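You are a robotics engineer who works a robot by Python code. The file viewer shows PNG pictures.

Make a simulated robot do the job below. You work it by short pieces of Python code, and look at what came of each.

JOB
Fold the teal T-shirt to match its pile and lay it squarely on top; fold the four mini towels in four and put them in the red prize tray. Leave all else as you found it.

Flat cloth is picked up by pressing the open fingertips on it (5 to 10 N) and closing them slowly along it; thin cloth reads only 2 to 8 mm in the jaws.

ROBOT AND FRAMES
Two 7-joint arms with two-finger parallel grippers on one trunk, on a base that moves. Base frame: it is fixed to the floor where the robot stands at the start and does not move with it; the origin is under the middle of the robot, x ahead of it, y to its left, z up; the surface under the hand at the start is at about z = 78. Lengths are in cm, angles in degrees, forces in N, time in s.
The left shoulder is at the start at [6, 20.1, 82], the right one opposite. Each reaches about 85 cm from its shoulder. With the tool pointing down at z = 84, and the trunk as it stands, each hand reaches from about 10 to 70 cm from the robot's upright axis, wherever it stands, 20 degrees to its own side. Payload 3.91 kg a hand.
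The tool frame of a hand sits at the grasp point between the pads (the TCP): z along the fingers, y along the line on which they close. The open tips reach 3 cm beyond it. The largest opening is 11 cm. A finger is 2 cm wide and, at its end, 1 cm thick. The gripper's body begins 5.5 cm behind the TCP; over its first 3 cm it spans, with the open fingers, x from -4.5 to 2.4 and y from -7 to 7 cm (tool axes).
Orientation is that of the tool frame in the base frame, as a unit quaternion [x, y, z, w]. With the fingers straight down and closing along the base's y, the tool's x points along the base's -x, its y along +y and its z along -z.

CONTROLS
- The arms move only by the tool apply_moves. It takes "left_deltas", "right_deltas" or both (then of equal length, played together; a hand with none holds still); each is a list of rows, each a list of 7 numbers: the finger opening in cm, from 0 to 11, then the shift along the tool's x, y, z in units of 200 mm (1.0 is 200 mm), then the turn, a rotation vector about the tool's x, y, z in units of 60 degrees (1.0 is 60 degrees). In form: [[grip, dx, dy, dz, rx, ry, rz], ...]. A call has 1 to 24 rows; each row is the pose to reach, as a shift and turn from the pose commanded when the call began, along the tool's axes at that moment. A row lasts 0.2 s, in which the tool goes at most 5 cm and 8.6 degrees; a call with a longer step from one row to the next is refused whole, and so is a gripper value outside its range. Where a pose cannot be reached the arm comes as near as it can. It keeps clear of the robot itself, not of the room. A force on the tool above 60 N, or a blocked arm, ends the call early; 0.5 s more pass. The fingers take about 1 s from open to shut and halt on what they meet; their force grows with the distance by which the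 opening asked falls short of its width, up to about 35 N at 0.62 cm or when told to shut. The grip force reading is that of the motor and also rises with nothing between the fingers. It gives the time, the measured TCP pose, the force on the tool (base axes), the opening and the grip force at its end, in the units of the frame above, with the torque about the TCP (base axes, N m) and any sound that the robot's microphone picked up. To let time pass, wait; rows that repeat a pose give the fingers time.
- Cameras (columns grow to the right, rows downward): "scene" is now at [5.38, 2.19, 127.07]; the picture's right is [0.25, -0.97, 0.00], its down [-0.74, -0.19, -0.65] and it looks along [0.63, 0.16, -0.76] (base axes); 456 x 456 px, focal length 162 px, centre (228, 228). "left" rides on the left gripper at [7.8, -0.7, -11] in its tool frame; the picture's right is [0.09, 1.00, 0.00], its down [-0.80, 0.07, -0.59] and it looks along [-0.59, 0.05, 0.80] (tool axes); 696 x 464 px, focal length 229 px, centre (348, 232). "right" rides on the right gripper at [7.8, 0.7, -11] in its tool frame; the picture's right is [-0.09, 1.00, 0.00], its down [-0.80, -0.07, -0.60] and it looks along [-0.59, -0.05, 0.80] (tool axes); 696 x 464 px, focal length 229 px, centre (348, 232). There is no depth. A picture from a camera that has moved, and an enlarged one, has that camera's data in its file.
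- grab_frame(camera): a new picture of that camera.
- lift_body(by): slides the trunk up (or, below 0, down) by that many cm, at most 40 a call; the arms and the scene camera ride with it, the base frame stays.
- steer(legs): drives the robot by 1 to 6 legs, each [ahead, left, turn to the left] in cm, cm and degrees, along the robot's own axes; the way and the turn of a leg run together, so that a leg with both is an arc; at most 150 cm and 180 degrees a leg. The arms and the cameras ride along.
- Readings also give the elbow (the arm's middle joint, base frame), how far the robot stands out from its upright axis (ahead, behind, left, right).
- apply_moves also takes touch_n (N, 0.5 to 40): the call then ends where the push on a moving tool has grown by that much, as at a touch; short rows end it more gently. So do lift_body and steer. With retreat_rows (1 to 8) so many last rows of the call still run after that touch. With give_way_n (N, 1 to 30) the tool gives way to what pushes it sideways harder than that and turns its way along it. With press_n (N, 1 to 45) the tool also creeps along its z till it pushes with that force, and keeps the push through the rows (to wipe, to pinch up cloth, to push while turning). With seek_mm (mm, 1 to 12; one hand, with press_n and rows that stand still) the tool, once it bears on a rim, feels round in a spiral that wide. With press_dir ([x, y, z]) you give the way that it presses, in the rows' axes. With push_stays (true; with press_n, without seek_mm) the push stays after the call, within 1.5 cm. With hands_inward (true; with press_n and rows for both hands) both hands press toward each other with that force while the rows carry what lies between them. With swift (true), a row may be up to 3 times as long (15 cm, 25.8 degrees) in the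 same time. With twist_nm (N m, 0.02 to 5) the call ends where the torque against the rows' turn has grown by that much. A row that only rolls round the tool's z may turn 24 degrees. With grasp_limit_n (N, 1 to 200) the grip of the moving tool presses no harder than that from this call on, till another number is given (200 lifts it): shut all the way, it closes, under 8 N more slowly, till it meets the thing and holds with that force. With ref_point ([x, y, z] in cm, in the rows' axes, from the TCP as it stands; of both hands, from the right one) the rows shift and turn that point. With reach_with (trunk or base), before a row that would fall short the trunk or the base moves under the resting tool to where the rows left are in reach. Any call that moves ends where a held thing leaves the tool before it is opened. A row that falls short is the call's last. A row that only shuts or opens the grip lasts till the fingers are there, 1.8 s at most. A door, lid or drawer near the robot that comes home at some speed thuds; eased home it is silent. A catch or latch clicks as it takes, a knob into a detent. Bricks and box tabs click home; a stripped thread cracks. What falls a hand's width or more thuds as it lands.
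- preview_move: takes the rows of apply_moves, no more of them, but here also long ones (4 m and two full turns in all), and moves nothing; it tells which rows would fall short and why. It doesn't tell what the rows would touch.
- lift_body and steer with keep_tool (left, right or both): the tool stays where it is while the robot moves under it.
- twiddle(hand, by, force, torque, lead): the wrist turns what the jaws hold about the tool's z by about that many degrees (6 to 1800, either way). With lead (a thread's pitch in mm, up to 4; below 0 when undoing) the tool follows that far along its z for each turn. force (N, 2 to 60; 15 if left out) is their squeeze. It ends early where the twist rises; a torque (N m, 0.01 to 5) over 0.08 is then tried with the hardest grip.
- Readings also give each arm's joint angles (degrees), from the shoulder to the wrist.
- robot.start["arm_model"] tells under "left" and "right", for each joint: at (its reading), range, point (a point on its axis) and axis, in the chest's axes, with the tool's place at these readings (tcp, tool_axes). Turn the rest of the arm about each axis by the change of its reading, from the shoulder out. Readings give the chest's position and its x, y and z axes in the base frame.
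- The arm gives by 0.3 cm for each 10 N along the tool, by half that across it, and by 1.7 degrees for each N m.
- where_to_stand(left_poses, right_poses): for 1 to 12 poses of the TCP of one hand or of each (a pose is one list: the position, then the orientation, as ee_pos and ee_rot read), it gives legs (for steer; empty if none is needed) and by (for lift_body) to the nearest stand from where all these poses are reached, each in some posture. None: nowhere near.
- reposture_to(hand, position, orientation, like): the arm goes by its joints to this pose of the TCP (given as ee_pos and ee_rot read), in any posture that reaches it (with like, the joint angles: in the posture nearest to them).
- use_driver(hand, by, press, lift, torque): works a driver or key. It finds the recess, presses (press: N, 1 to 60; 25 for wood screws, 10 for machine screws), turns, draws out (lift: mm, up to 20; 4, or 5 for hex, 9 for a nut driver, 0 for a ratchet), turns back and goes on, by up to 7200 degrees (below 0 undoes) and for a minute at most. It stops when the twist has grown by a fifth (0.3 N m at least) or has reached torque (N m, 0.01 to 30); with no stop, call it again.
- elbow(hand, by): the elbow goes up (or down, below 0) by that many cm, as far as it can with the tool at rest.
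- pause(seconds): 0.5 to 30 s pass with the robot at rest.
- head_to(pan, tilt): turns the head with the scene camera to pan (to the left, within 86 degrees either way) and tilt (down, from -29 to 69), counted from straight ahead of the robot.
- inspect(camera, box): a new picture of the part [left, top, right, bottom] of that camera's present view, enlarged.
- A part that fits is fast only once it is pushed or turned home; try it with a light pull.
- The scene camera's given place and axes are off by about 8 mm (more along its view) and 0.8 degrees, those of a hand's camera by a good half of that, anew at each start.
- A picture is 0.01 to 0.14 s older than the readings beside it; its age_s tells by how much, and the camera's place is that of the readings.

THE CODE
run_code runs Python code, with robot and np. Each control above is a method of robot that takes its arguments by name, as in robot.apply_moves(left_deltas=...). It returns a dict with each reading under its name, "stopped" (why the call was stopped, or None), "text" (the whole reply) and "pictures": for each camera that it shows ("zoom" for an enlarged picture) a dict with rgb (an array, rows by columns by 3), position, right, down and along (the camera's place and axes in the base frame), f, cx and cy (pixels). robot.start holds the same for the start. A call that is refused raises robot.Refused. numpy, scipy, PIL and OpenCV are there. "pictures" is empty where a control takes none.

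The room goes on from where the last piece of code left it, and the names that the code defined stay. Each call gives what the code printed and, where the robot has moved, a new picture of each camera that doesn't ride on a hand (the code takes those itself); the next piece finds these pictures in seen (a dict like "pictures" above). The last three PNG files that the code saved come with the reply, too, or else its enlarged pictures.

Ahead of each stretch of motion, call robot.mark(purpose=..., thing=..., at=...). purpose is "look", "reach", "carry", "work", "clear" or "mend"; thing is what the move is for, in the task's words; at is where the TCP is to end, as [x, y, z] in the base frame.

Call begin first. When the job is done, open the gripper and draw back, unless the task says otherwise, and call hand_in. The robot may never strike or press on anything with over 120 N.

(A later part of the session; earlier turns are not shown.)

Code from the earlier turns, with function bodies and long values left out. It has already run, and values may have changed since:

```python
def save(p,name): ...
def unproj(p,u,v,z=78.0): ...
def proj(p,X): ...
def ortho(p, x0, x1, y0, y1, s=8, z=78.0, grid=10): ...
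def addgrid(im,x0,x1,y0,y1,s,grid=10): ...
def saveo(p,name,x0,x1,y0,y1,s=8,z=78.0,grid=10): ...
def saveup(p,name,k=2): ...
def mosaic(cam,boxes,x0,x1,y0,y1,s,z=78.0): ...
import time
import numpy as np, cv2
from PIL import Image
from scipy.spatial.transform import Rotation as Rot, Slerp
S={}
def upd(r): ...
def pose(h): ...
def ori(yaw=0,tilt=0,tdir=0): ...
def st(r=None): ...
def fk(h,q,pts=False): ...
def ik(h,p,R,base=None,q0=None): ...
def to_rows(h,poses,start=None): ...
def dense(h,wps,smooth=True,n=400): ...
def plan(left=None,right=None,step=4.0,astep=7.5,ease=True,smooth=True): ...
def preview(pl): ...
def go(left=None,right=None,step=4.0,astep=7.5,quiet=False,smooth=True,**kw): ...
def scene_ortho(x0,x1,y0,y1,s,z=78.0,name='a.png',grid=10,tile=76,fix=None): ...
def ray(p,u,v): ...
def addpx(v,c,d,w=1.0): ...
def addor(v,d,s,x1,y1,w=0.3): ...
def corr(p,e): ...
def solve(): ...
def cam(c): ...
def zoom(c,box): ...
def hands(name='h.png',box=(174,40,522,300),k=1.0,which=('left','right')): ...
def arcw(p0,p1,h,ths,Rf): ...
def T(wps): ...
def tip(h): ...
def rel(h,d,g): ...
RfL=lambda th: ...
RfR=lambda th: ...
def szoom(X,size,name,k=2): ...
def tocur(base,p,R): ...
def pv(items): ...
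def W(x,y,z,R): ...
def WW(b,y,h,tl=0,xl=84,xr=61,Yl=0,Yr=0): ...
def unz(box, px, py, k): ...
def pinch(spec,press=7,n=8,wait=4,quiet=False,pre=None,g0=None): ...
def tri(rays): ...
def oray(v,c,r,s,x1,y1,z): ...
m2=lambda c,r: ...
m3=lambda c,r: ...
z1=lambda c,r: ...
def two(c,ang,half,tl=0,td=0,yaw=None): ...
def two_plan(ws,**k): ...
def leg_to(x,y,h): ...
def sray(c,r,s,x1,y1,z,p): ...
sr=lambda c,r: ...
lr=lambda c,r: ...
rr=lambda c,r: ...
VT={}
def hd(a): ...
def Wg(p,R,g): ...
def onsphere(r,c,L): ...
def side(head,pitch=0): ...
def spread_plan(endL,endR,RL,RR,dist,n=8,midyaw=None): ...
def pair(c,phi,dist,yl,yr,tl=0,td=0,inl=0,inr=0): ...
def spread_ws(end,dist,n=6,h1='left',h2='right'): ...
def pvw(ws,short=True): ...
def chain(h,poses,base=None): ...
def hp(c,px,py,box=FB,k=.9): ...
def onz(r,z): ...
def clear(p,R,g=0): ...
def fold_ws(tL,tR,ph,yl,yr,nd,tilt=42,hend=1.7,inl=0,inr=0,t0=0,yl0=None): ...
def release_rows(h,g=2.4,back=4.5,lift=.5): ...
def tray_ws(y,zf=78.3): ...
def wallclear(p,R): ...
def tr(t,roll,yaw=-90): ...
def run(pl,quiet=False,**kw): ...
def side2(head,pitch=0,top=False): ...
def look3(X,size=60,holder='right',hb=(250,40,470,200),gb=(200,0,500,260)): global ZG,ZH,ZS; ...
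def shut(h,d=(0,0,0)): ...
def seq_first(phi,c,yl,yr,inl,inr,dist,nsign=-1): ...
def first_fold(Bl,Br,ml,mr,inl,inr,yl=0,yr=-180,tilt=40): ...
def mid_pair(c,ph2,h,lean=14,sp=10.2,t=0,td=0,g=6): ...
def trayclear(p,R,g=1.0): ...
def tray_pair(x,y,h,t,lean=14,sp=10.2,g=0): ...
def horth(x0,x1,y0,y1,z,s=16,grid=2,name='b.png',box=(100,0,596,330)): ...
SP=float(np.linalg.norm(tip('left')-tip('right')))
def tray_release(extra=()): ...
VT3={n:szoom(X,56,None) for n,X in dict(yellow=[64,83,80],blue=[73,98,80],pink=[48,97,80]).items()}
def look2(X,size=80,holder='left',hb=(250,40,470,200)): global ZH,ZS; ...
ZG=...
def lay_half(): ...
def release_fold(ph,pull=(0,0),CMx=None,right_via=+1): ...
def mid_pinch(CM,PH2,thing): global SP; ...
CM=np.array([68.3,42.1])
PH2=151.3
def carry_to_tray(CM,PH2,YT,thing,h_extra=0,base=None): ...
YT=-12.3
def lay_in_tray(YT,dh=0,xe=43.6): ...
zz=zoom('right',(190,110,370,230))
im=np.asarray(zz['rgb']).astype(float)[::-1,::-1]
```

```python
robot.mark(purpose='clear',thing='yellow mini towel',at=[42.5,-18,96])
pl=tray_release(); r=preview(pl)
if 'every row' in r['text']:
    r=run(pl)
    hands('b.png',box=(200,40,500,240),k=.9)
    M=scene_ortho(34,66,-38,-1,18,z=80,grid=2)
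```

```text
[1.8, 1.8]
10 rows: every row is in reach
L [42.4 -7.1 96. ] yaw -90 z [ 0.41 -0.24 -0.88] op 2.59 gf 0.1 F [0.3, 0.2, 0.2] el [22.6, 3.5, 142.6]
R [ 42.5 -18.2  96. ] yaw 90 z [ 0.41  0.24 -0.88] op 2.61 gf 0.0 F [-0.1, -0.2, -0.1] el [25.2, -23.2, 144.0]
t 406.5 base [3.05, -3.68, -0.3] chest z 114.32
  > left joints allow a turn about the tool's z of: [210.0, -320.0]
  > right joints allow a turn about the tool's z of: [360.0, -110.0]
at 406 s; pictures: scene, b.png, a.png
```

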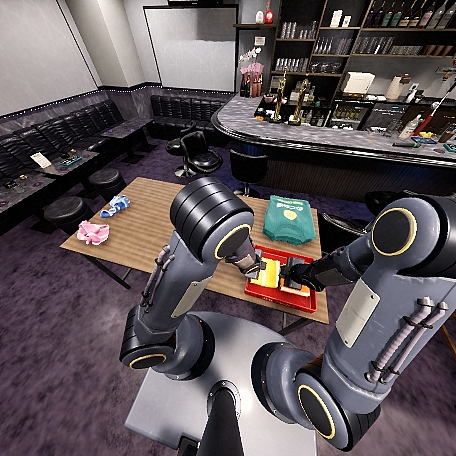

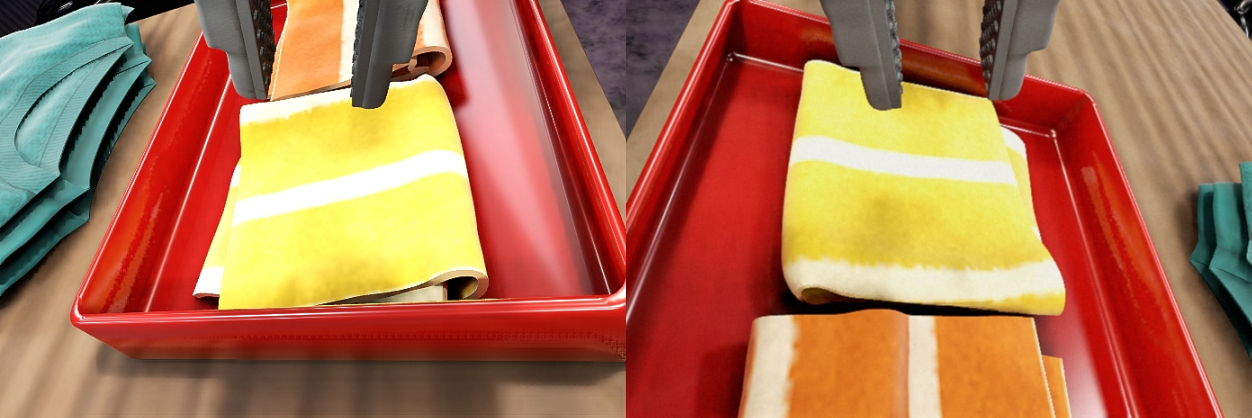

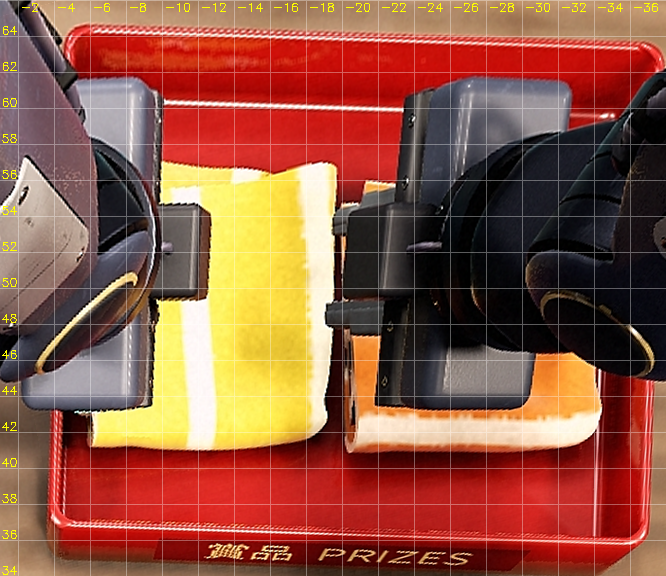

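```python
def ony(r,y): o,d=r; return o+d*(y-o[1])/d[1]
for px in[(620,325),(450,303),(280,275),(95,215)]: print(px,np.round(ony(ray(zz,696-px[0],464-px[1]),-19.0),1))
ims=[]
for h,b in(('right',(250,60,420,150)),('left',(280,50,450,140))):
    z_=zoom(h,b); im=np.asarray(z_['rgb']).astype(float)[::-1,::-1]; ims.append((255*(im/255)**.6).astype(np.uint8))
Image.fromarray(np.hstack(ims)).save('a.png')
```

```text
(620, 325) [ 57.7 -19.   80. ]
(450, 303) [ 53.1 -19.   79.7]
(280, 275) [ 48.9 -19.   79.5]
(95, 215) [ 44.5 -19.   80.2]
at 406 s; pictures: a.png
```

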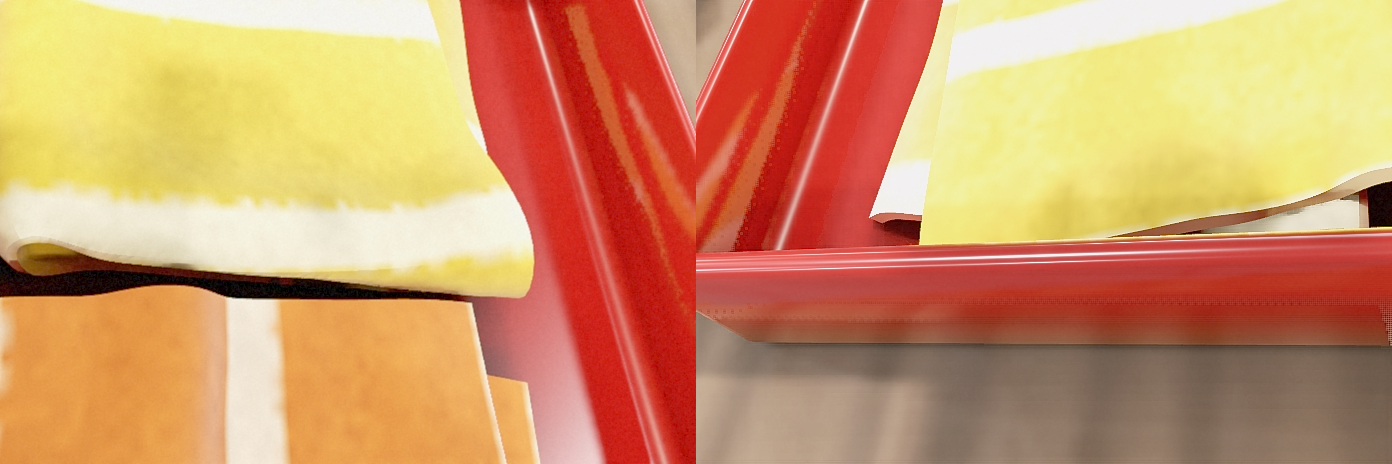

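```python
for n,a,b in[('blue corner',(283,189),(329,166)),('blue edge2',(188,177),(201,150)),('blue piping',(215,255),(262,237))]:
    X,e=tri([ray(VT['blue'],*a),ray(VT3['blue'],*b)]); print(n,np.round(X,2),round(e,2))
robot.mark(purpose='reach',thing='blue mini towel',at=[64,52,96])
r=upd(robot.steer(legs=[leg_to(26,58,0)])); st(r); print(S['left_joint angles'],S['right_joint angles'])
VT4={n:szoom(X,56,None) for n,X in dict(blue=[73,96,80],pink=[48,95,80]).items()}
Image.fromarray(np.hstack([np.asarray(v['rgb']).astype(np.uint8) for v in VT4.values()])).save('b.png')
```

```text
blue corner [78.13 91.62 83.65] 0.02
blue edge2 [ 79.58 103.81  80.29] 0.03
blue piping [73.31 95.54 80.55] 0.45
L [65.6 55.4 95.9] yaw -89 z [ 0.41 -0.24 -0.88] op 2.59 gf 0.0 F [0.1, 0.2, 0.2] el [45.6, 65.7, 142.6]
R [65.8 44.3 95.9] yaw 90 z [ 0.41  0.24 -0.88] op 2.61 gf 0.2 F [-0.2, 0.3, 0.0] el [48.6, 39.1, 144.0]
t 410.4 base [26.45, 58.19, 0.4] chest z 114.33
[-58.4, 49.1, -27.8, 123.9, -12.7, -5.8, -42.2] [-34.1, 35.3, -36.9, 135.4, -53.5, -16.5, -35.4]
at 410 s; pictures: scene, b.png
```

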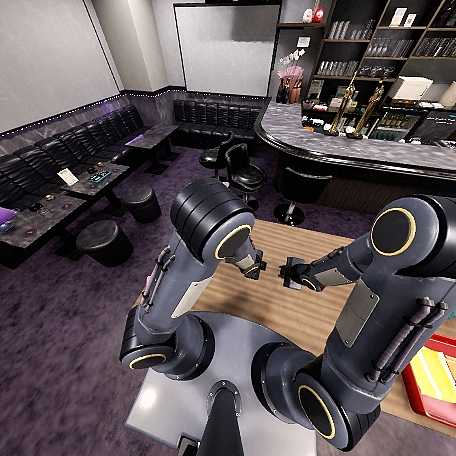

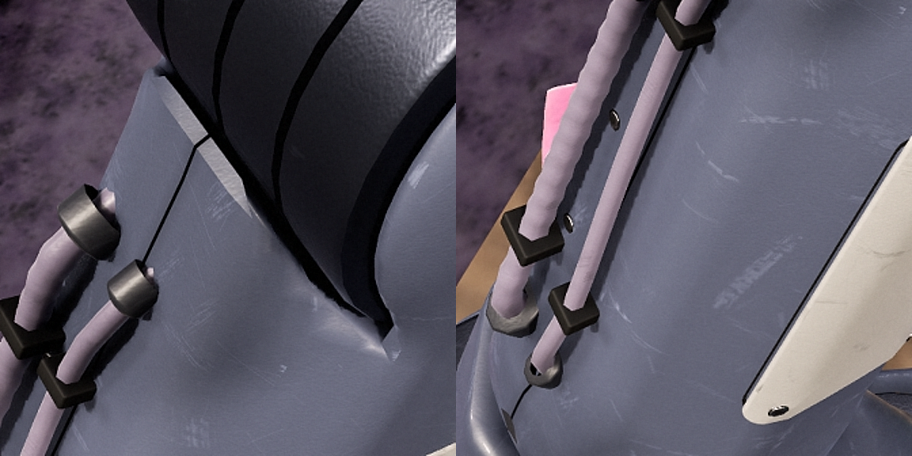

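```python
robot.mark(purpose='reach',thing='blue mini towel, top corner',at=[78.3,91.3,85])
Cb=np.array([78.13,91.62,83.65]); Rg=ori(28,45,118); zt=Rg.as_matrix()[:,2]
pl=plan(left=[Wg([72,72,93],ori(-40,15,60),3.2),Wg(Cb-zt*5,Rg,3.2)],right=[Wg([68,34,96],ori(0,15,60),4),Wg([70,30,98],ori(-90,50,85),4.2)],astep=8); r=preview(pl)
if 'every row' in r['text']:
    r=run(pl); print(S['left_joint angles'],S['right_joint angles'])
    ZL=zoom('left',(200,30,500,230)); save(ZL,'a.png')
    ZS=szoom([77,94,82],50,'b.png',1.3)
```

```text
26 rows: right hand would fall short: row 22, 23, 24 (row 22: joint 7 at its end (1 is at the shoulder); short by 0.1 cm and 82.0 degrees; another posture of the arm reaches the last pose; with reach_with the robot looks for a place from which the rows are in reach)
at 410 s; pictures: scene
```

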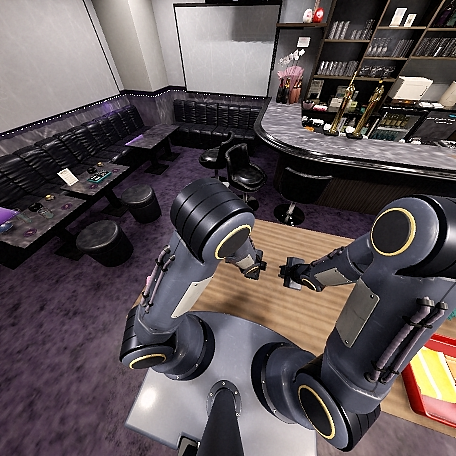

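```python
for wr in([Wg([68,40,96],ori(85,10,70),4),Wg([68,38,98],side2(65,45),4.2)],[Wg([70,38,97],ori(80,0,70),4),Wg([68,38,98],side2(60,30),4.2)]):
    pl=plan(left=[Wg([72,72,93],ori(-40,15,60),3.2),Wg(Cb-zt*5,Rg,3.2)],right=wr,astep=8); r=preview(pl)
    print([q.round().astype(int).tolist() for q,e,P in chain('right',[(p,R) for p,R,g in pl['right']]+[W(68,52,98,side2(65))[:2]])][::3])
    print([q.round().astype(int).tolist() for q,e,P in chain('left',[(p,R) for p,R,g in pl['left']])][::3])
```

```text
18 rows: every row is in reach
[[-31, 33, -33, 135, -57, -12, -32], [-46, 40, -56, 127, -115, -26, 31], [-49, 47, -66, 119, -127, -42, 47], [-43, 44, -66, 118, -126, -47, 46], [-33, 39, -62, 119, -119, -51, 39], [-23, 36, -58, 120, -112, -58, 32], [3, 62, -26, 123, -80, -95, -7]]
[[-58, 49, -29, 124, -11, -4, -41], [-57, 49, -36, 120, -5, 10, -34], [-53, 52, -42, 112, 0, 26, -26], [-51, 61, -51, 103, 3, 37, -14], [-45, 73, -58, 91, 6, 48, 1], [-35, 85, -63, 73, 9, 63, 17]]
18 rows: every row is in reach
[[-30, 33, -32, 134, -58, -10, -32], [-1, 26, 2, 123, -39, 23, -51], [0, 28, 4, 112, -32, 41, -55], [12, 26, 9, 112, -20, 38, -65], [38, 26, 26, 117, 2, 29, -90], [68, 35, 47, 121, 19, 26, -112], [78, 87, 58, 123, 17, 17, -138]]
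[[-58, 49, -29, 124, -11, -4, -41], [-57, 49, -36, 120, -5, 10, -34], [-53, 52, -42, 112, 0, 26, -26], [-51, 61, -51, 103, 3, 37, -14], [-45, 73, -58, 91, 6, 48, 1], [-35, 85, -63, 73, 9, 63, 17]]
at 410 s; pictures: scene
```

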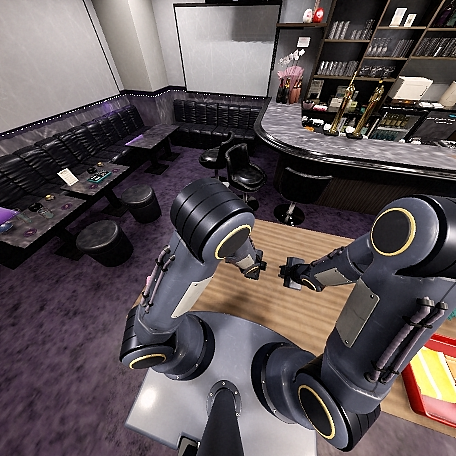

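```python
r=run(pl); print(S['left_joint angles'],S['right_joint angles'])
ZL=zoom('left',(200,30,500,230)); save(ZL,'a.png')
ZS=szoom([77,94,82],50,'b.png',1.3)
```

```text
L [80.7 86.6 89.4] yaw 28 z [-0.33  0.62 -0.71] op 3.3 gf 0.0 F [0.1, -0.3, 0.0] el [62.2, 63.8, 119.5]
R [66.7 35.7 99.5] yaw 60 z [ 0.43  0.75 -0.5 ] op 4.11 gf 0.1 F [-0.1, 0.2, 0.0] el [35.5, 7.3, 127.6]
t 414.6 base [26.46, 58.2, 0.4] chest z 114.37
  > left joints allow a turn about the tool's z of: [230.0, -160.0]
  > right joints allow a turn about the tool's z of: [330.0, -130.0]
[-27.6, 90.4, -66.1, 60.0, 10.9, 73.4, 25.9] [83.0, 47.0, 60.1, 123.1, 9.1, 24.5, -108.3]
at 415 s; pictures: scene, a.png, b.png
```

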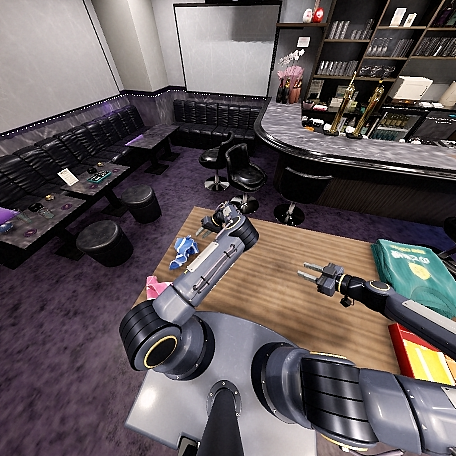

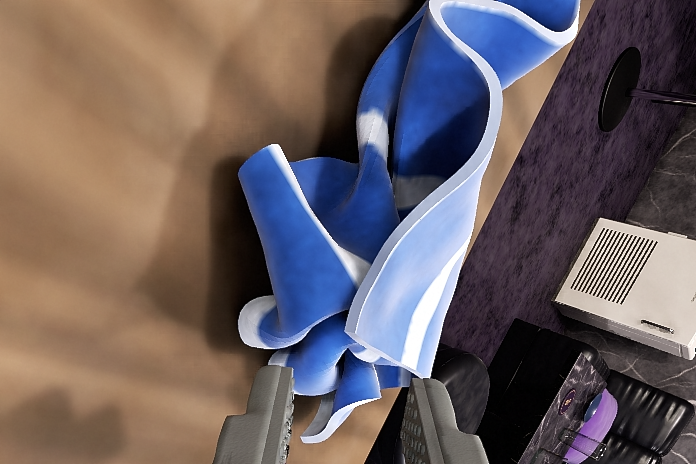

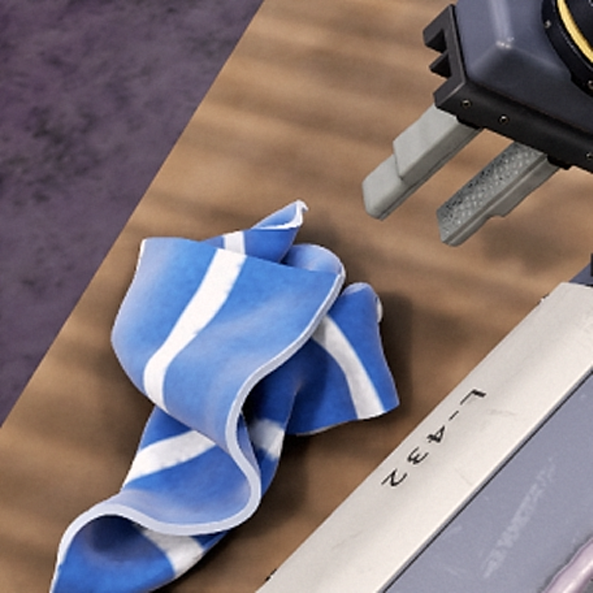

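```python
Cb,e=tri([ray(ZS,343/1.3,270/1.3),ray(ZL,349,333)]); print(Cb,e)
Q,e=tri([ray(ZS,232/1.3,252/1.3),ray(ZL,412,368)]); print(Q,e)
# piping: match scene points to the hand picture's piping line
def match(rs,pts,cam_):
    best=None
    for a,b in zip(pts[:-1],pts[1:]):
        for t in np.linspace(0,1,20):
            X,e=tri([rs,ray(cam_,*(np.array(a)*(1-t)+np.array(b)*t))])
            if best is None or e<best[1]: best=(X,e)
    return best
for s in[(315,325),(270,368)]: print(match(ray(ZS,s[0]/1.3,s[1]/1.3),[(349,333),(365,285),(395,235),(440,190),(480,150)],ZL))
```

```text
[78.16017525 91.78092974 83.65626792] 0.2275316356962144
[78.2868676  97.79167315 83.07382497] 0.03496904290413849
(array([75.56800269, 92.32545036, 82.84767845]), np.float64(0.007475169872850482))
(array([72.91326562, 93.49650629, 82.63455647]), np.float64(0.0014468951982589283))
at 415 s; pictures: none, as the robot has not moved
```

```python
Rg=ori(33,50,123); zt=Rg.as_matrix()[:,2]; c=np.array([76.95,93.5,83.0])
pl=plan(left=[Wg(c-zt*4,Rg,3.0),Wg(c,Rg,3.0)],step=1.8,astep=6); r=preview(pl)
if 'every row' in r['text']:
    r=run(pl,quiet=True); hands('a.png',box=(230,70,470,230),k=.8,which=('left',))
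    r=shut('left'); hands('b.png',box=(230,70,470,230),k=.8,which=('left',))
```

```text
5 rows: every row is in reach
L [78.3 91.6 84.9] yaw 33 z [-0.42  0.64 -0.64] op 0.34 gf 35.2 F [-0.1, -0.3, 0.1] el [63.6, 66.0, 115.2]
R [66.7 35.7 99.5] yaw 60 z [ 0.43  0.75 -0.5 ] op 4.11 gf 0.1 F [-0.2, 0.0, 0.1] el [35.4, 7.3, 127.41]
t 418.1 base [26.46, 58.2, 0.4] chest z 114.06
  > left joints allow a turn about the tool's z of: [230.0, -160.0]
at 418 s; pictures: scene, a.png, b.png
```

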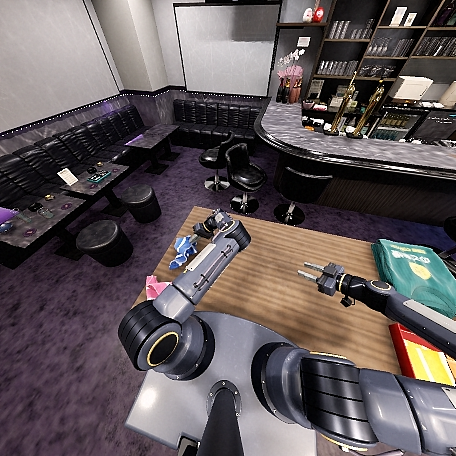

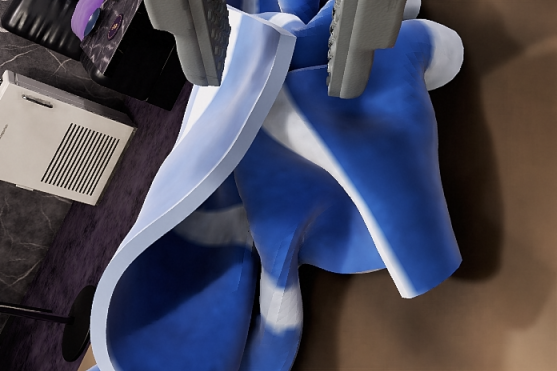

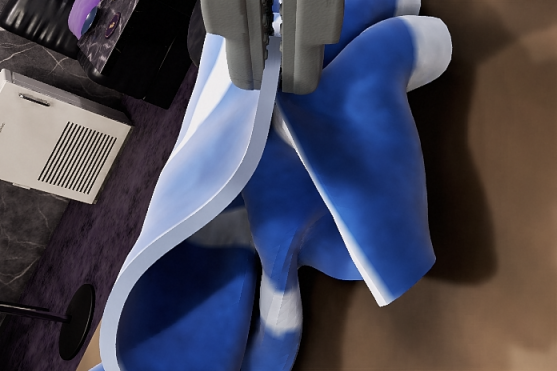

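```python
robot.mark(purpose='carry',thing='blue mini towel',at=[73,63,124])
pl=plan(left=[W(76,92,93,ori(28,35,123)),W(74,83,111,ori(15,12,123)),W(73,70,120,ori(4)),W(73,63,121,ori(0))],step=3.2); r=preview(pl)
if 'every row' in r['text']:
    r=run(pl)
time.sleep(1.5)
look2([73,63,102])
```

```text
18 rows: every row is in reach
L [ 72.8  62.8 123.9] yaw 0 z [ 0.    0.01 -1.  ] op 0.26 gf 34.5 F [-0.1, 0.2, -0.2] el [41.7, 67.1, 144.7]
R [66.7 35.7 99.5] yaw 60 z [ 0.43  0.75 -0.5 ] op 4.11 gf 0.0 F [-0.4, 0.3, -0.1] el [35.6, 7.2, 127.5]
t 422.1 base [26.46, 58.2, 0.4] chest z 114.26
  > left joints allow a turn about the tool's z of: [200.0, -190.0]
at 424 s; pictures: scene, a.png, b.png
```

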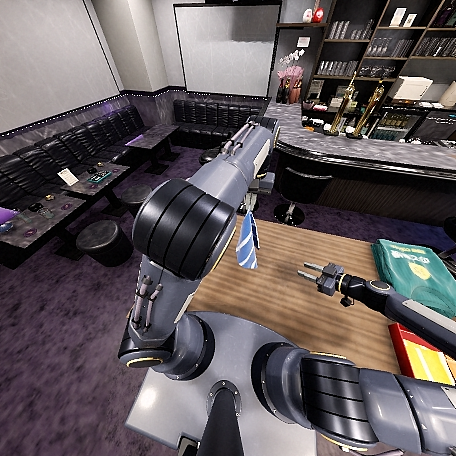

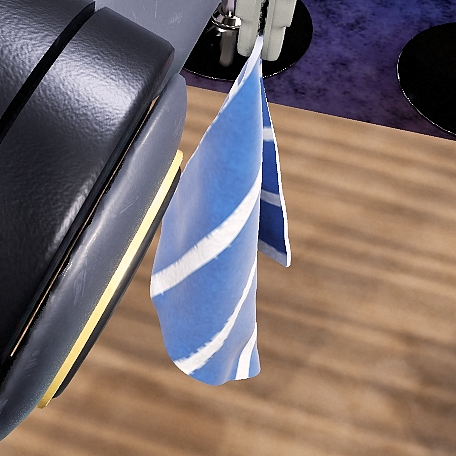

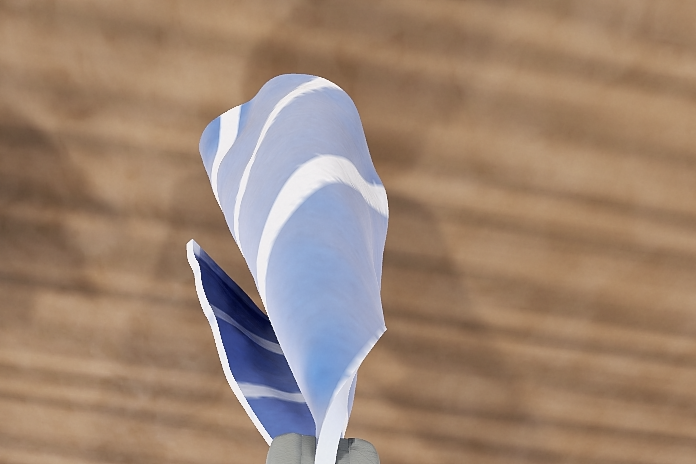

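```python
Dp,e=tri([ray(ZS,289,265),ray(ZH,190,241)]); print(Dp,e,np.linalg.norm(Dp-tip('left')))
A=tip('left'); dpsi=14; A2=np.array([73,63,121.])
D2=A2+Rot.from_euler('z',dpsi,degrees=True).apply(Dp-A); print(D2)
H=60
pl=plan(right=[Wg(D2-6*hd(H)+[0,0,.8],side2(H),3.6)],left=[W(*A2,ori(dpsi))],step=3,astep=5); r=preview(pl)
robot.mark(purpose='reach',thing='blue mini towel, second corner',at=[float(a) for a in D2])
if 'every row' in r['text']:
    r=run(pl); print(S['right_joint angles']); time.sleep(1)
    look3(D2+[0,2,3],60,holder='left')
```

```text
[ 72.15288637  57.52498414 100.76718811] 0.8877981503034431 20.82300926423308
[ 73.61184198  57.68100566 100.87708611]
7 rows: every row is in reach
L [ 73.  63. 124.] yaw 14 z [ 0.   -0.01 -1.  ] op 0.26 gf 35.3 F [0.0, 0.1, -0.1] el [41.7, 66.6, 144.5]
R [ 69.1  49.8 101.7] yaw 60 z [0.5  0.87 0.  ] op 3.62 gf 0.1 F [-0.3, -0.1, -0.3] el [40.4, 7.0, 103.9]
t 429.6 base [26.46, 58.2, 0.4] chest z 114.26
  > left joints allow a turn about the tool's z of: [220.0, -180.0]
  > right joints allow a turn about the tool's z of: [360.0, -130.0]
[76.6, 88.3, 66.7, 125.8, 4.5, 7.0, -120.3]
at 431 s; pictures: scene, a.png, b.png, c.png
```

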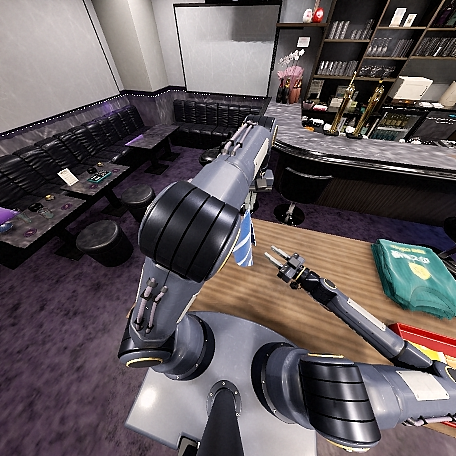

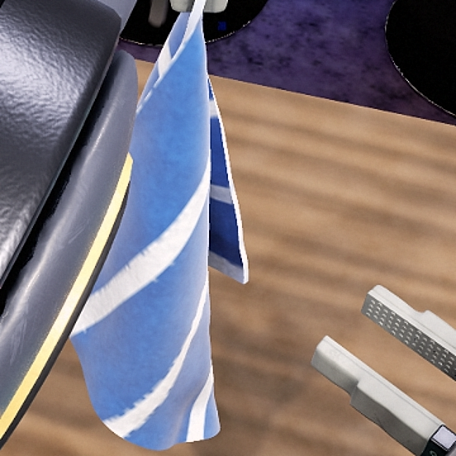

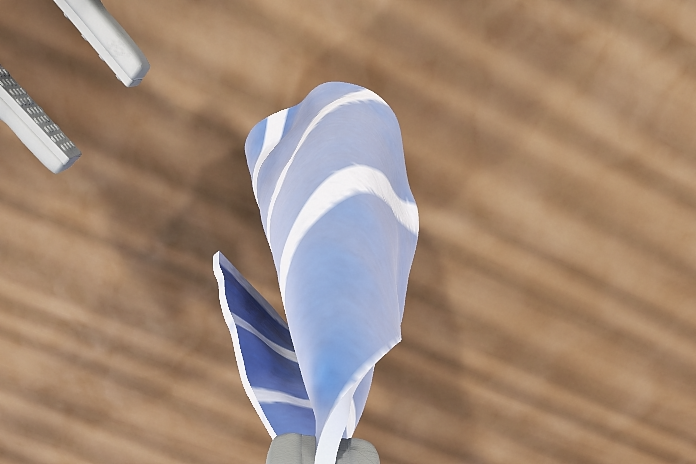

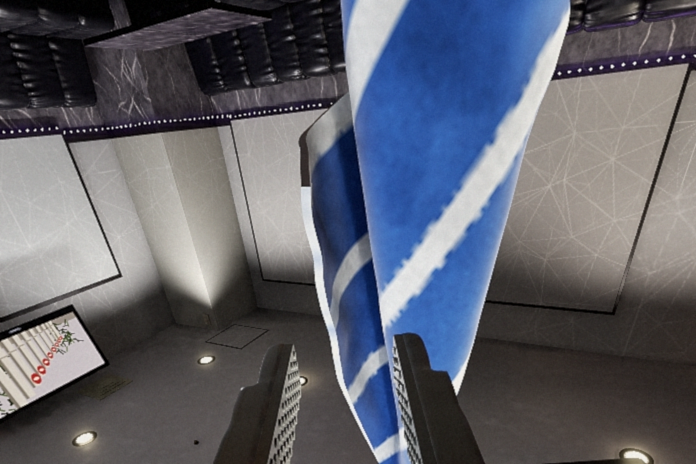

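```python
Dp,e=tri([ray(ZS,245,282),ray(ZH,217,252),ray(ZG,305,187)]); print(Dp,e,np.linalg.norm(Dp-tip('left')))
X,e=tri([ray(ZH,217,252),ray(ZG,305,187)]); print(X,e)
print(match(ray(ZH,285,325),[(305,187),(303,135),(345,97)],ZG))
print(match(ray(ZG,358,130),[(247,150),(255,200),(270,260),(285,320)],ZH))
print(tip('right'))
```

```text
[75.48152788 57.92411348 96.39124669] 0.2795859491829693 25.22032383289028
[75.35155571 57.7005001  96.30604694] 0.10158529137177645
(array([78.35846833, 62.56639992, 94.35725937]), np.float64(0.024001099814900898))
(array([73.69872557, 59.71438253, 94.44580217]), np.float64(0.010607660942533514))
[ 70.57578682  52.45050414 101.66      ]
at 431 s; pictures: none, as the robot has not moved
```

```python
Dp=np.array([75.42,57.83,96.35]); Rg=side2(58)
tgt=Dp+2.4*hd(58)+[0,0,.8]+.25*hd(-32)
pl=plan(right=[Wg(tgt-4.5*hd(58),Rg,3.0),Wg(tgt,Rg,2.9)],step=1.8); r=preview(pl)
if 'every row' in r['text']:
    r=run(pl); ZG=zoom('right',(250,100,450,260)); save(ZG,'a.png'); ZH=zoom('left',(250,60,450,200)); save(ZH,'b.png')
```

```text
8 rows: every row is in reach
L [ 73.   63.1 124. ] yaw 14 z [ 0.   -0.01 -1.  ] op 0.26 gf 35.4 F [0.2, 0.0, -0.1] el [41.6, 66.6, 144.5]
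R [75.3 57.2 97.1] yaw 58 z [0.53 0.85 0.  ] op 3.01 gf 0.0 F [-0.1, 0.3, -0.3] el [47.8, 13.4, 97.2]
t 433.9 base [26.46, 58.2, 0.4] chest z 114.26
  > right joints allow a turn about the tool's z of: [360.0, -210.0]
at 434 s; pictures: scene, a.png, b.png
```

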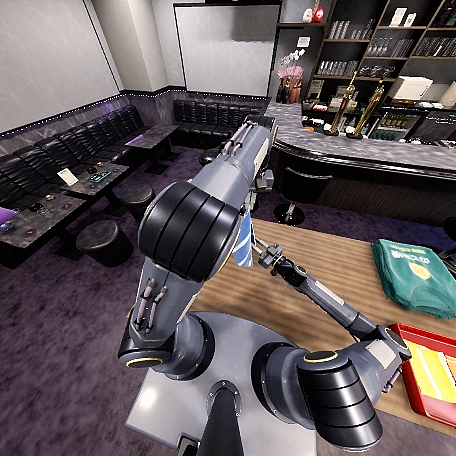

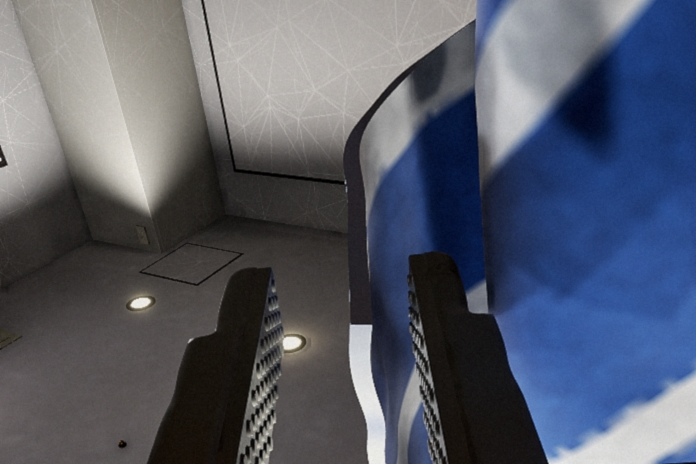

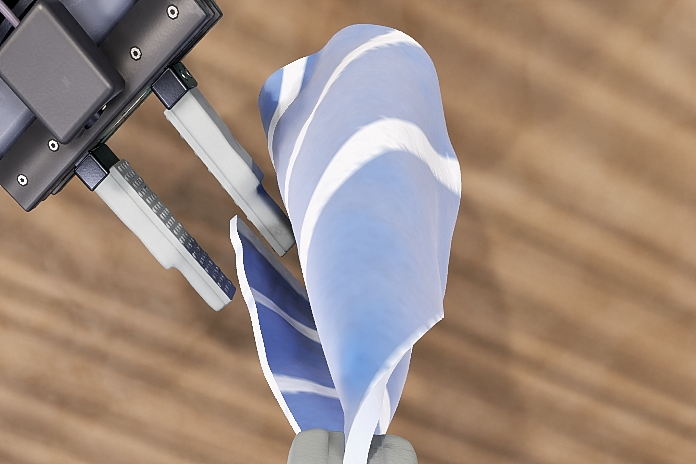

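```python
robot.mark(purpose='work',thing='blue mini towel: spread it',at=[63.5,45.5,110])
r=shut('right',.2*hd(148)); d0=np.linalg.norm(tip('left')-tip('right')); print(d0,S['right_joint angles'])
PHI,C3,YL,YR,INL,INR,DIST=60,np.array([75,53.5,0.]),-180,0,24,18,24.3; N=PHI-90
ws=seq_first(PHI,C3[:2],YL,YR,INL,INR,DIST)
w2=spread_ws(ws[0],DIST,6)+ws[1:]; ok=pvw(w2)
for h,i in(('left',0),('right',1)): print([(q.round().astype(int).tolist(),int(P[3][2])) for q,e,P in chain(h,[w[i][:2] for w in w2])][5::2])
ws=spread_ws(pair(C3+hd(N)*-6+[0,0,107],PHI,DIST,YL,YR,-5,N,INL,INR),DIST,8)
pl=two_plan(ws,step=2.5,astep=7.5); r=preview(pl)
```

```text
L [ 73.   63.1 124. ] yaw 14 z [ 0.   -0.01 -1.  ] op 0.26 gf 34.8 F [0.1, 0.0, 0.0] el [41.6, 66.6, 144.5]
R [75.2 57.3 97.1] yaw 55 z [0.57 0.82 0.  ] op 0.29 gf 34.6 F [-0.2, 0.1, 0.1] el [47.7, 13.4, 97.1]
t 435.5 base [26.46, 58.2, 0.4] chest z 114.26
  > right joints allow a turn about the tool's z of: [360.0, -140.0]
24.440014583217597 [62.5, 103.0, 65.3, 112.6, -0.5, -0.2, -122.9]
left hand would fall short: row 8 (row 8: joint 4 at its end (1 is at the shoulder); short by 0.7 cm and 0.0 degrees; another
[([-25, 45, -27, 75, 19, 81, -119], 140), ([-11, 93, -21, 5, 25, 90, -111], 115), ([28, 75, 28, 89, 13, 9, -169], 117)]
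[([14, 11, 27, 121, -11, 46, -40], 144), ([20, 43, 14, 95, -26, 32, -52], 134), ([-21, 76, -22, 129, 14, -62, -63], 125)]
19 rows: every row is in reach
at 436 s; pictures: scene
```

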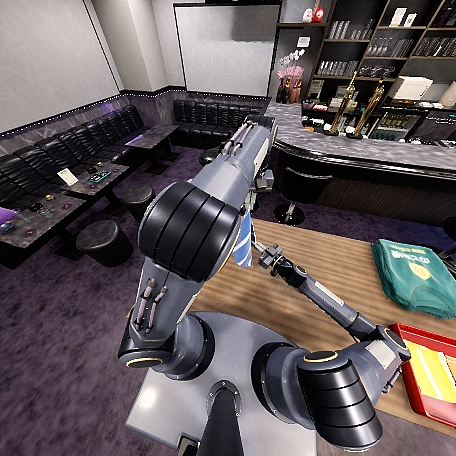

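```python
PHI,C3=64,np.array([73.5,54,0.]); N=PHI-90
ws=seq_first(PHI,C3[:2],YL,YR,INL,INR,DIST)
ok=pvw(spread_ws(ws[0],DIST,6)+ws[1:])
ws=spread_ws(pair(C3+hd(N)*-6+[0,0,107],PHI,DIST,YL,YR,-5,N,INL,INR),DIST,8)
pl=two_plan(ws,step=2.5,astep=7.5); r=preview(pl)
if ok and 'every row' in r['text']:
    r=run(pl); print(S['left_joint angles'],S['right_joint angles'])
    z=szoom([68,57,95],110,'b.png',1.3)
```

```text
every row is in reach
19 rows: every row is in reach
L [ 74.1  68.6 109.7] yaw -116 z [-0.25 -0.33 -0.91] op 0.26 gf 34.5 F [-0.6, 0.0, 0.6] el [51.2, 78.1, 142.3]
R [ 63.3  44.2 109.9] yaw 67 z [ 0.05  0.31 -0.95] op 0.29 gf 34.7 F [-0.2, 0.4, -0.5] el [38.1, 25.6, 145.2]
t 440.4 base [26.46, 58.2, 0.4] chest z 114.32
  > left joints allow a turn about the tool's z of: [110.0, -320.0]
  > right joints allow a turn about the tool's z of: [230.0, -180.0]
[-27.7, 39.4, -28.7, 82.3, 18.8, 77.9, -116.3] [13.1, 9.9, 24.5, 118.5, -8.4, 50.3, -50.1]
at 441 s; pictures: scene, b.png
```

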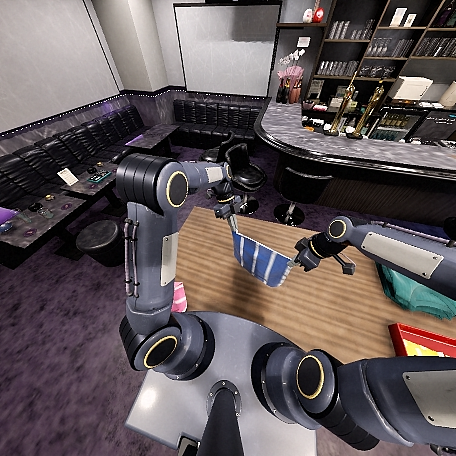

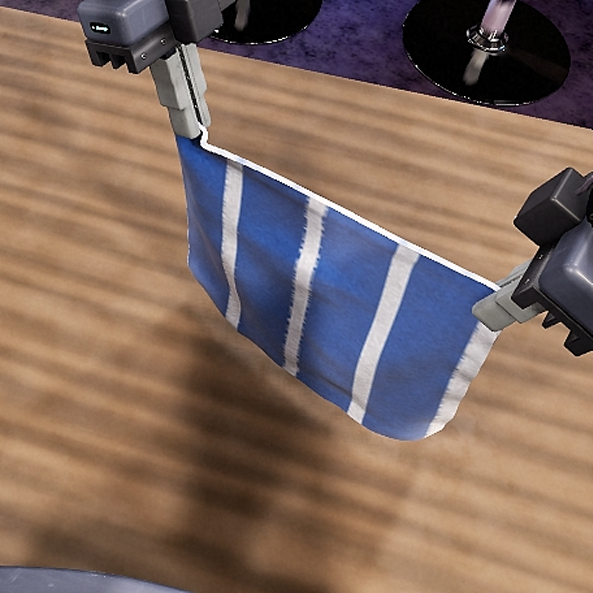

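```python
hands(box=(200,0,500,200),k=.8)
```

```text
at 441 s; pictures: h.png
```

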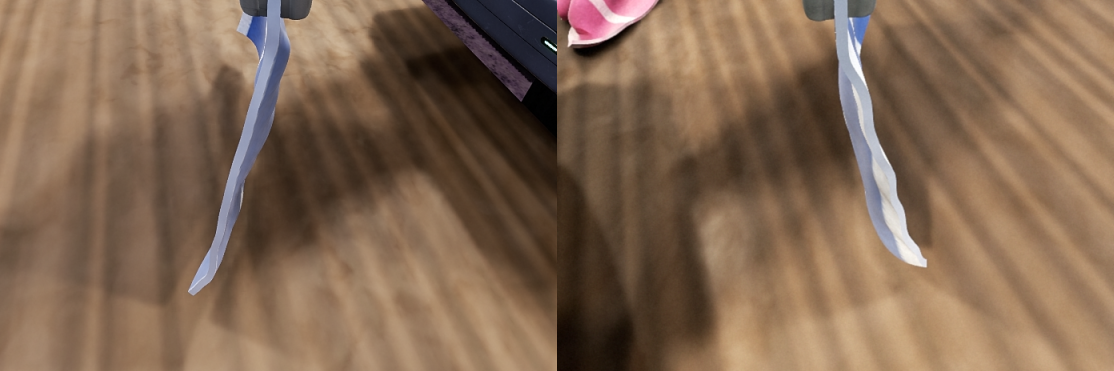

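```python
robot.mark(purpose='work',thing='blue mini towel: lay its lower half down',at=[79.5,36,95])
ws=[pair(C3+hd(N)*s+[0,0,78+h],PHI,DIST,YL,YR,t,N,INL,INR) for s,h,t in[(-6,25.6,-10),(-1,24.2,-10),(4.5,22.6,-8),(9.7,19,-2),(13.5,14.5,4)]]
pl=two_plan(ws,step=2.2,astep=6); r=preview(pl)
if 'every row' in r['text']:
    r=run(pl); time.sleep(.5)
    M=scene_ortho(55,100,28,73,14,z=78.35,grid=5)
```

```text
14 rows: every row is in reach
L [91.3 60.  95.2] yaw -116 z [-0.12 -0.39 -0.91] op 0.26 gf 34.7 F [-0.4, 0.1, 0.6] el [64.2, 73.0, 123.7]
R [79.7 36.4 95.3] yaw 64 z [ 0.19  0.25 -0.95] op 0.29 gf 35.3 F [-0.9, -0.2, 0.3] el [53.8, 23.2, 135.9]
t 444.7 base [26.46, 58.2, 0.4] chest z 114.4
  > left joints allow a turn about the tool's z of: [60.0, -290.0]
  > right joints allow a turn about the tool's z of: [290.0, -140.0]
at 446 s; pictures: scene, a.png
```

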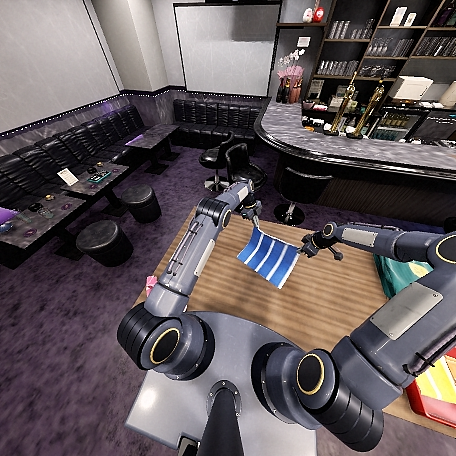

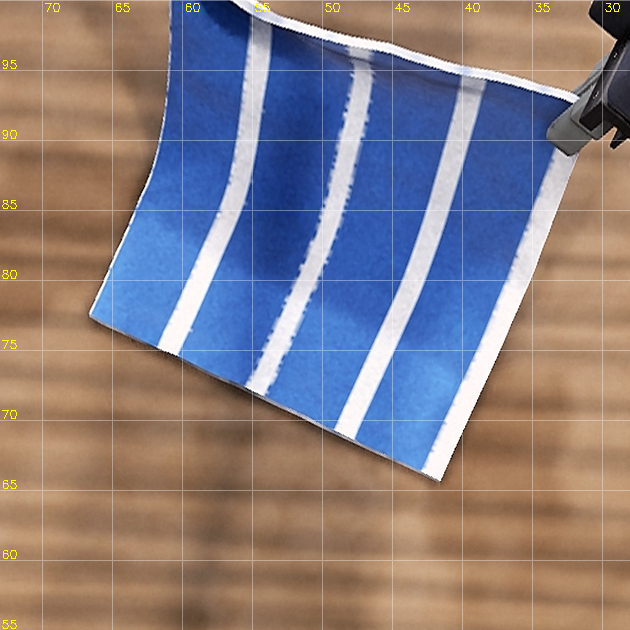

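```python
import inspect as _i
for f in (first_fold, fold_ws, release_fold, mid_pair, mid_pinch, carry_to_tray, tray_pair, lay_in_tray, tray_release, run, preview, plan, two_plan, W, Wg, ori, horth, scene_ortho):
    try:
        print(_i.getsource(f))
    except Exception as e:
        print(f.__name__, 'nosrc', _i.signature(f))
st()
```

```text
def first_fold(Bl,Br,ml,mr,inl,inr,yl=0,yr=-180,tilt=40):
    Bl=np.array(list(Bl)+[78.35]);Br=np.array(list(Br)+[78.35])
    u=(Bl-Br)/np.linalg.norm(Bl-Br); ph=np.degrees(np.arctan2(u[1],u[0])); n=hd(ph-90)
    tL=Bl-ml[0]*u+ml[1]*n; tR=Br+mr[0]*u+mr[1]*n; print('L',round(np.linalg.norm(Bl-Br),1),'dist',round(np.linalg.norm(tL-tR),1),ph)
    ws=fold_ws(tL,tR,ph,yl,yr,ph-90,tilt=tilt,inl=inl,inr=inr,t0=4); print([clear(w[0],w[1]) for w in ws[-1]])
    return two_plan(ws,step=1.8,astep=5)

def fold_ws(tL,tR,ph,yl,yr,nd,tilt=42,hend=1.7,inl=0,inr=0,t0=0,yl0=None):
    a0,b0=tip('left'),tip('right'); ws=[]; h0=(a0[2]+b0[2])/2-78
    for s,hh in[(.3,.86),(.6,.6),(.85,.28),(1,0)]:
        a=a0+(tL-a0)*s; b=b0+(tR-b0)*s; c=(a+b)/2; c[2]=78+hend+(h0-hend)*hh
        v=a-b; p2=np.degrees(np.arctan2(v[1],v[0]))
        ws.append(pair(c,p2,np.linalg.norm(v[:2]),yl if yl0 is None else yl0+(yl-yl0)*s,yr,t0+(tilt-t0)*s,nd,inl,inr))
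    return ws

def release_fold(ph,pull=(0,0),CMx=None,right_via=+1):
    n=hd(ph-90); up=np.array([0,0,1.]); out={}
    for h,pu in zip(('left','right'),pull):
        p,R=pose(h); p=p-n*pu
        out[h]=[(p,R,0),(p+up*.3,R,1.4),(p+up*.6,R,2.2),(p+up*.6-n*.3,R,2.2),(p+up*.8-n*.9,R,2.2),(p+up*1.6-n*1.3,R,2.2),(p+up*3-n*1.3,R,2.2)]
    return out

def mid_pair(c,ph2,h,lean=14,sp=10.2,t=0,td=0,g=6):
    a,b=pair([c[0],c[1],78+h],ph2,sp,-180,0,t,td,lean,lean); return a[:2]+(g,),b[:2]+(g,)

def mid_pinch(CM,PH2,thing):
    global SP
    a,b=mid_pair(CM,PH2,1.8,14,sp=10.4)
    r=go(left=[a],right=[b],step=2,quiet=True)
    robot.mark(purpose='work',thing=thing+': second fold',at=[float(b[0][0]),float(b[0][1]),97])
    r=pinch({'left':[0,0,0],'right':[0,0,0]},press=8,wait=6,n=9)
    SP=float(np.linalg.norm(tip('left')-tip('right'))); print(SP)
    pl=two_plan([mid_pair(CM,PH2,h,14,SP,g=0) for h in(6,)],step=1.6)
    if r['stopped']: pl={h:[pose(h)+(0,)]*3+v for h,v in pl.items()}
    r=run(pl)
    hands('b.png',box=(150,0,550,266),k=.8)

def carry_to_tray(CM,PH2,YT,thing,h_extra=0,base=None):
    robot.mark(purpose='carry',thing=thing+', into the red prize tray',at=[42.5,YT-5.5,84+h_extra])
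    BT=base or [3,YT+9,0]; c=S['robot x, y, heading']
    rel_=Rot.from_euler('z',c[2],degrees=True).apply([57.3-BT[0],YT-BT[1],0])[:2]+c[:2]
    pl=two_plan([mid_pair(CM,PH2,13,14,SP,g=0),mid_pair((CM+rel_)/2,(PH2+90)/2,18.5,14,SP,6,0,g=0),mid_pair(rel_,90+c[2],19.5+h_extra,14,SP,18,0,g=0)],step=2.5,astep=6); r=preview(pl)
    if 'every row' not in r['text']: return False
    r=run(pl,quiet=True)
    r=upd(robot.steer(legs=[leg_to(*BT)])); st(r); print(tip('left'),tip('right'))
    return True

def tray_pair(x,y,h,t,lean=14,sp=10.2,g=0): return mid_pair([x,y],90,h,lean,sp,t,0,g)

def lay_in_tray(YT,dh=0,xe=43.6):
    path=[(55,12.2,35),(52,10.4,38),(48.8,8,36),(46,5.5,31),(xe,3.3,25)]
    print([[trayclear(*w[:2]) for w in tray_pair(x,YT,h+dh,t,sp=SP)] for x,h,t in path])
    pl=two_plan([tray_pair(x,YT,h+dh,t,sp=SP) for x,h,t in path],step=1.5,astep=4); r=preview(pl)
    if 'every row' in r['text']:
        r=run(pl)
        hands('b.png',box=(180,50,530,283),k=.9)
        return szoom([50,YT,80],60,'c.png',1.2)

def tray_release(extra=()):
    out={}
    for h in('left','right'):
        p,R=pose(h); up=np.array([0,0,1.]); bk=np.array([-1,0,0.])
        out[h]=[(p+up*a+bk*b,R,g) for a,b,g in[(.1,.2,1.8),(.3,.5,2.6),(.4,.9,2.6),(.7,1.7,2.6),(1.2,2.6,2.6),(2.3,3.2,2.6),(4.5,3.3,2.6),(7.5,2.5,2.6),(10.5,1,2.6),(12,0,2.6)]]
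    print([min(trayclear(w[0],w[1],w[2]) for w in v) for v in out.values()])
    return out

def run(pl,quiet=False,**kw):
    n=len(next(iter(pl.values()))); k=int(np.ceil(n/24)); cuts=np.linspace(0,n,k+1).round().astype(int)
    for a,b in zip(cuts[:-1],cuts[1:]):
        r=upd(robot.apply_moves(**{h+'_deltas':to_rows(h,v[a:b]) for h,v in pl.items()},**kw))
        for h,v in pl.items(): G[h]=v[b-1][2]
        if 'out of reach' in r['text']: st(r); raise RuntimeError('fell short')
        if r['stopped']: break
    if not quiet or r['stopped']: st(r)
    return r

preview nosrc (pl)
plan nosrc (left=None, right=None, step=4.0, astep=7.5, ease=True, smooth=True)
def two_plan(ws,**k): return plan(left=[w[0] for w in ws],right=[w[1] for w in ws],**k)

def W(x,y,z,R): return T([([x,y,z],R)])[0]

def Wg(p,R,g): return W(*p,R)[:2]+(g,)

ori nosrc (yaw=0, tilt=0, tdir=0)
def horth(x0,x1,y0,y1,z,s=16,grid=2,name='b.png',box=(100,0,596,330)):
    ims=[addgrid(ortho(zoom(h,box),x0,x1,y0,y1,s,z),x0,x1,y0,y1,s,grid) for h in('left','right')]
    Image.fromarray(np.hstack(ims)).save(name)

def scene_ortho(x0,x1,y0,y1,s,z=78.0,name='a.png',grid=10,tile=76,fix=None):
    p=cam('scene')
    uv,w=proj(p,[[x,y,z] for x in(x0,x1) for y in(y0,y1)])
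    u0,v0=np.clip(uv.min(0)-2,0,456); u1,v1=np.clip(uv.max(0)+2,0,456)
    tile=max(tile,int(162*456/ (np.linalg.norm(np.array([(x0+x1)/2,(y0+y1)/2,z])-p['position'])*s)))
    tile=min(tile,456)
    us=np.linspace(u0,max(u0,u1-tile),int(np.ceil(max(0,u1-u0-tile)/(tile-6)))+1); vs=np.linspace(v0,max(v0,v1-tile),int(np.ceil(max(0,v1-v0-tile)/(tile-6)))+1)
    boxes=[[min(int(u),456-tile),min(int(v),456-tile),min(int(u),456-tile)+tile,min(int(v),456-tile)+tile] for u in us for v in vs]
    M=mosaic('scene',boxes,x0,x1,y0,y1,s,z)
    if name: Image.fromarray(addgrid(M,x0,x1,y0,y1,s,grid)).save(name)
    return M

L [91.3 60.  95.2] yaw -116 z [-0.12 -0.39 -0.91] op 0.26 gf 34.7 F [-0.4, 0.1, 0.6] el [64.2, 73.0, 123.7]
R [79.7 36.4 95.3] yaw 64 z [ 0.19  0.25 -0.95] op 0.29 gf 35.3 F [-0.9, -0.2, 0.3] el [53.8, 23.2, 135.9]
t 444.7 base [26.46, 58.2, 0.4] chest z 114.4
at 446 s; pictures: none, as the robot has not moved
```

```python
pl=first_fold((77.4,66.6),(65.6,41.5),(1.7,1.5),(1.65,1.6),20,16,yl=-180,yr=0)
r=preview(pl)
scene_ortho(55,105,25,80,14,78.3,grid=5);
```

```text
L 27.7 dist 24.4 64.82086667373417
[(np.float64(2.4), np.float64(1.0)), (np.float64(2.7), np.float64(1.0))]
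13 rows: every row is in reach
at 446 s; pictures: scene, a.png
```

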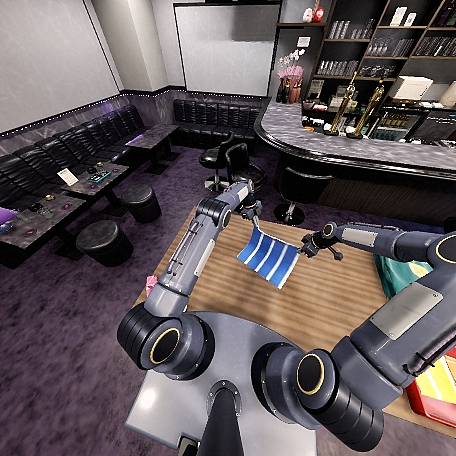

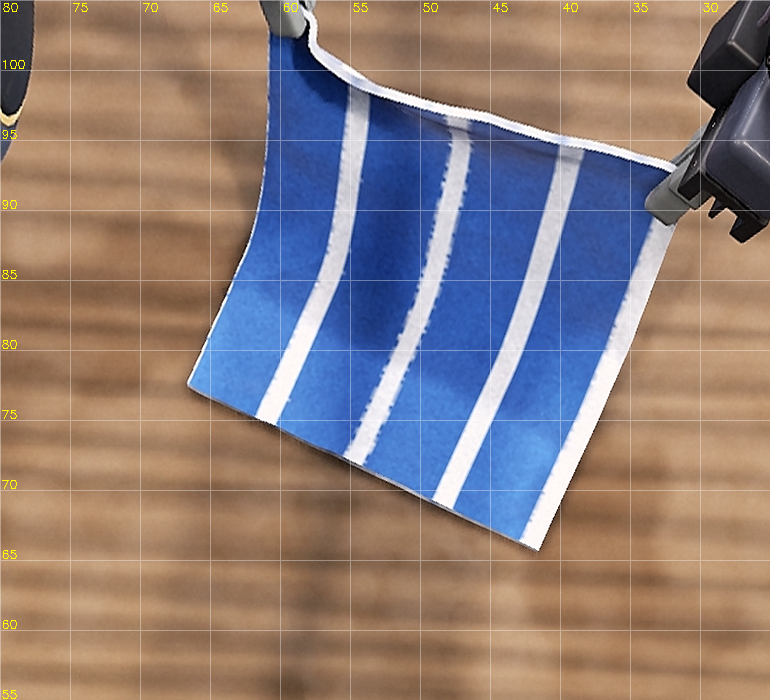

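```python
robot.mark(purpose='work',thing='blue mini towel: first fold',at=[float(v) for v in pl['right'][-1][0]])
r=run(pl)
print(tip('left'),tip('right'))
hands('b.png',box=(180,50,530,283),k=.9)
scene_ortho(58,98,28,75,14,78.5,grid=5);
```

```text
L [76.9 66.1 81.8] yaw -115 z [ 0.4  -0.57 -0.72] op 0.26 gf 35.0 F [0.0, 0.0, 0.6] el [59.6, 97.6, 119.0]
R [65.8 42.5 81.8] yaw 65 z [ 0.68 -0.02 -0.73] op 0.27 gf 35.5 F [-0.2, 0.2, 0.2] el [59.2, 56.2, 124.1]
t 449.3 base [26.46, 58.2, 0.4] chest z 114.23
  > left joints allow a turn about the tool's z of: [120.0, -360.0]
  > right joints allow a turn about the tool's z of: [320.0, -100.0]
[78.09316902 64.40907105 79.69147619] [67.84646222 42.44100495 79.60787802]
at 449 s; pictures: scene, b.png, a.png
```

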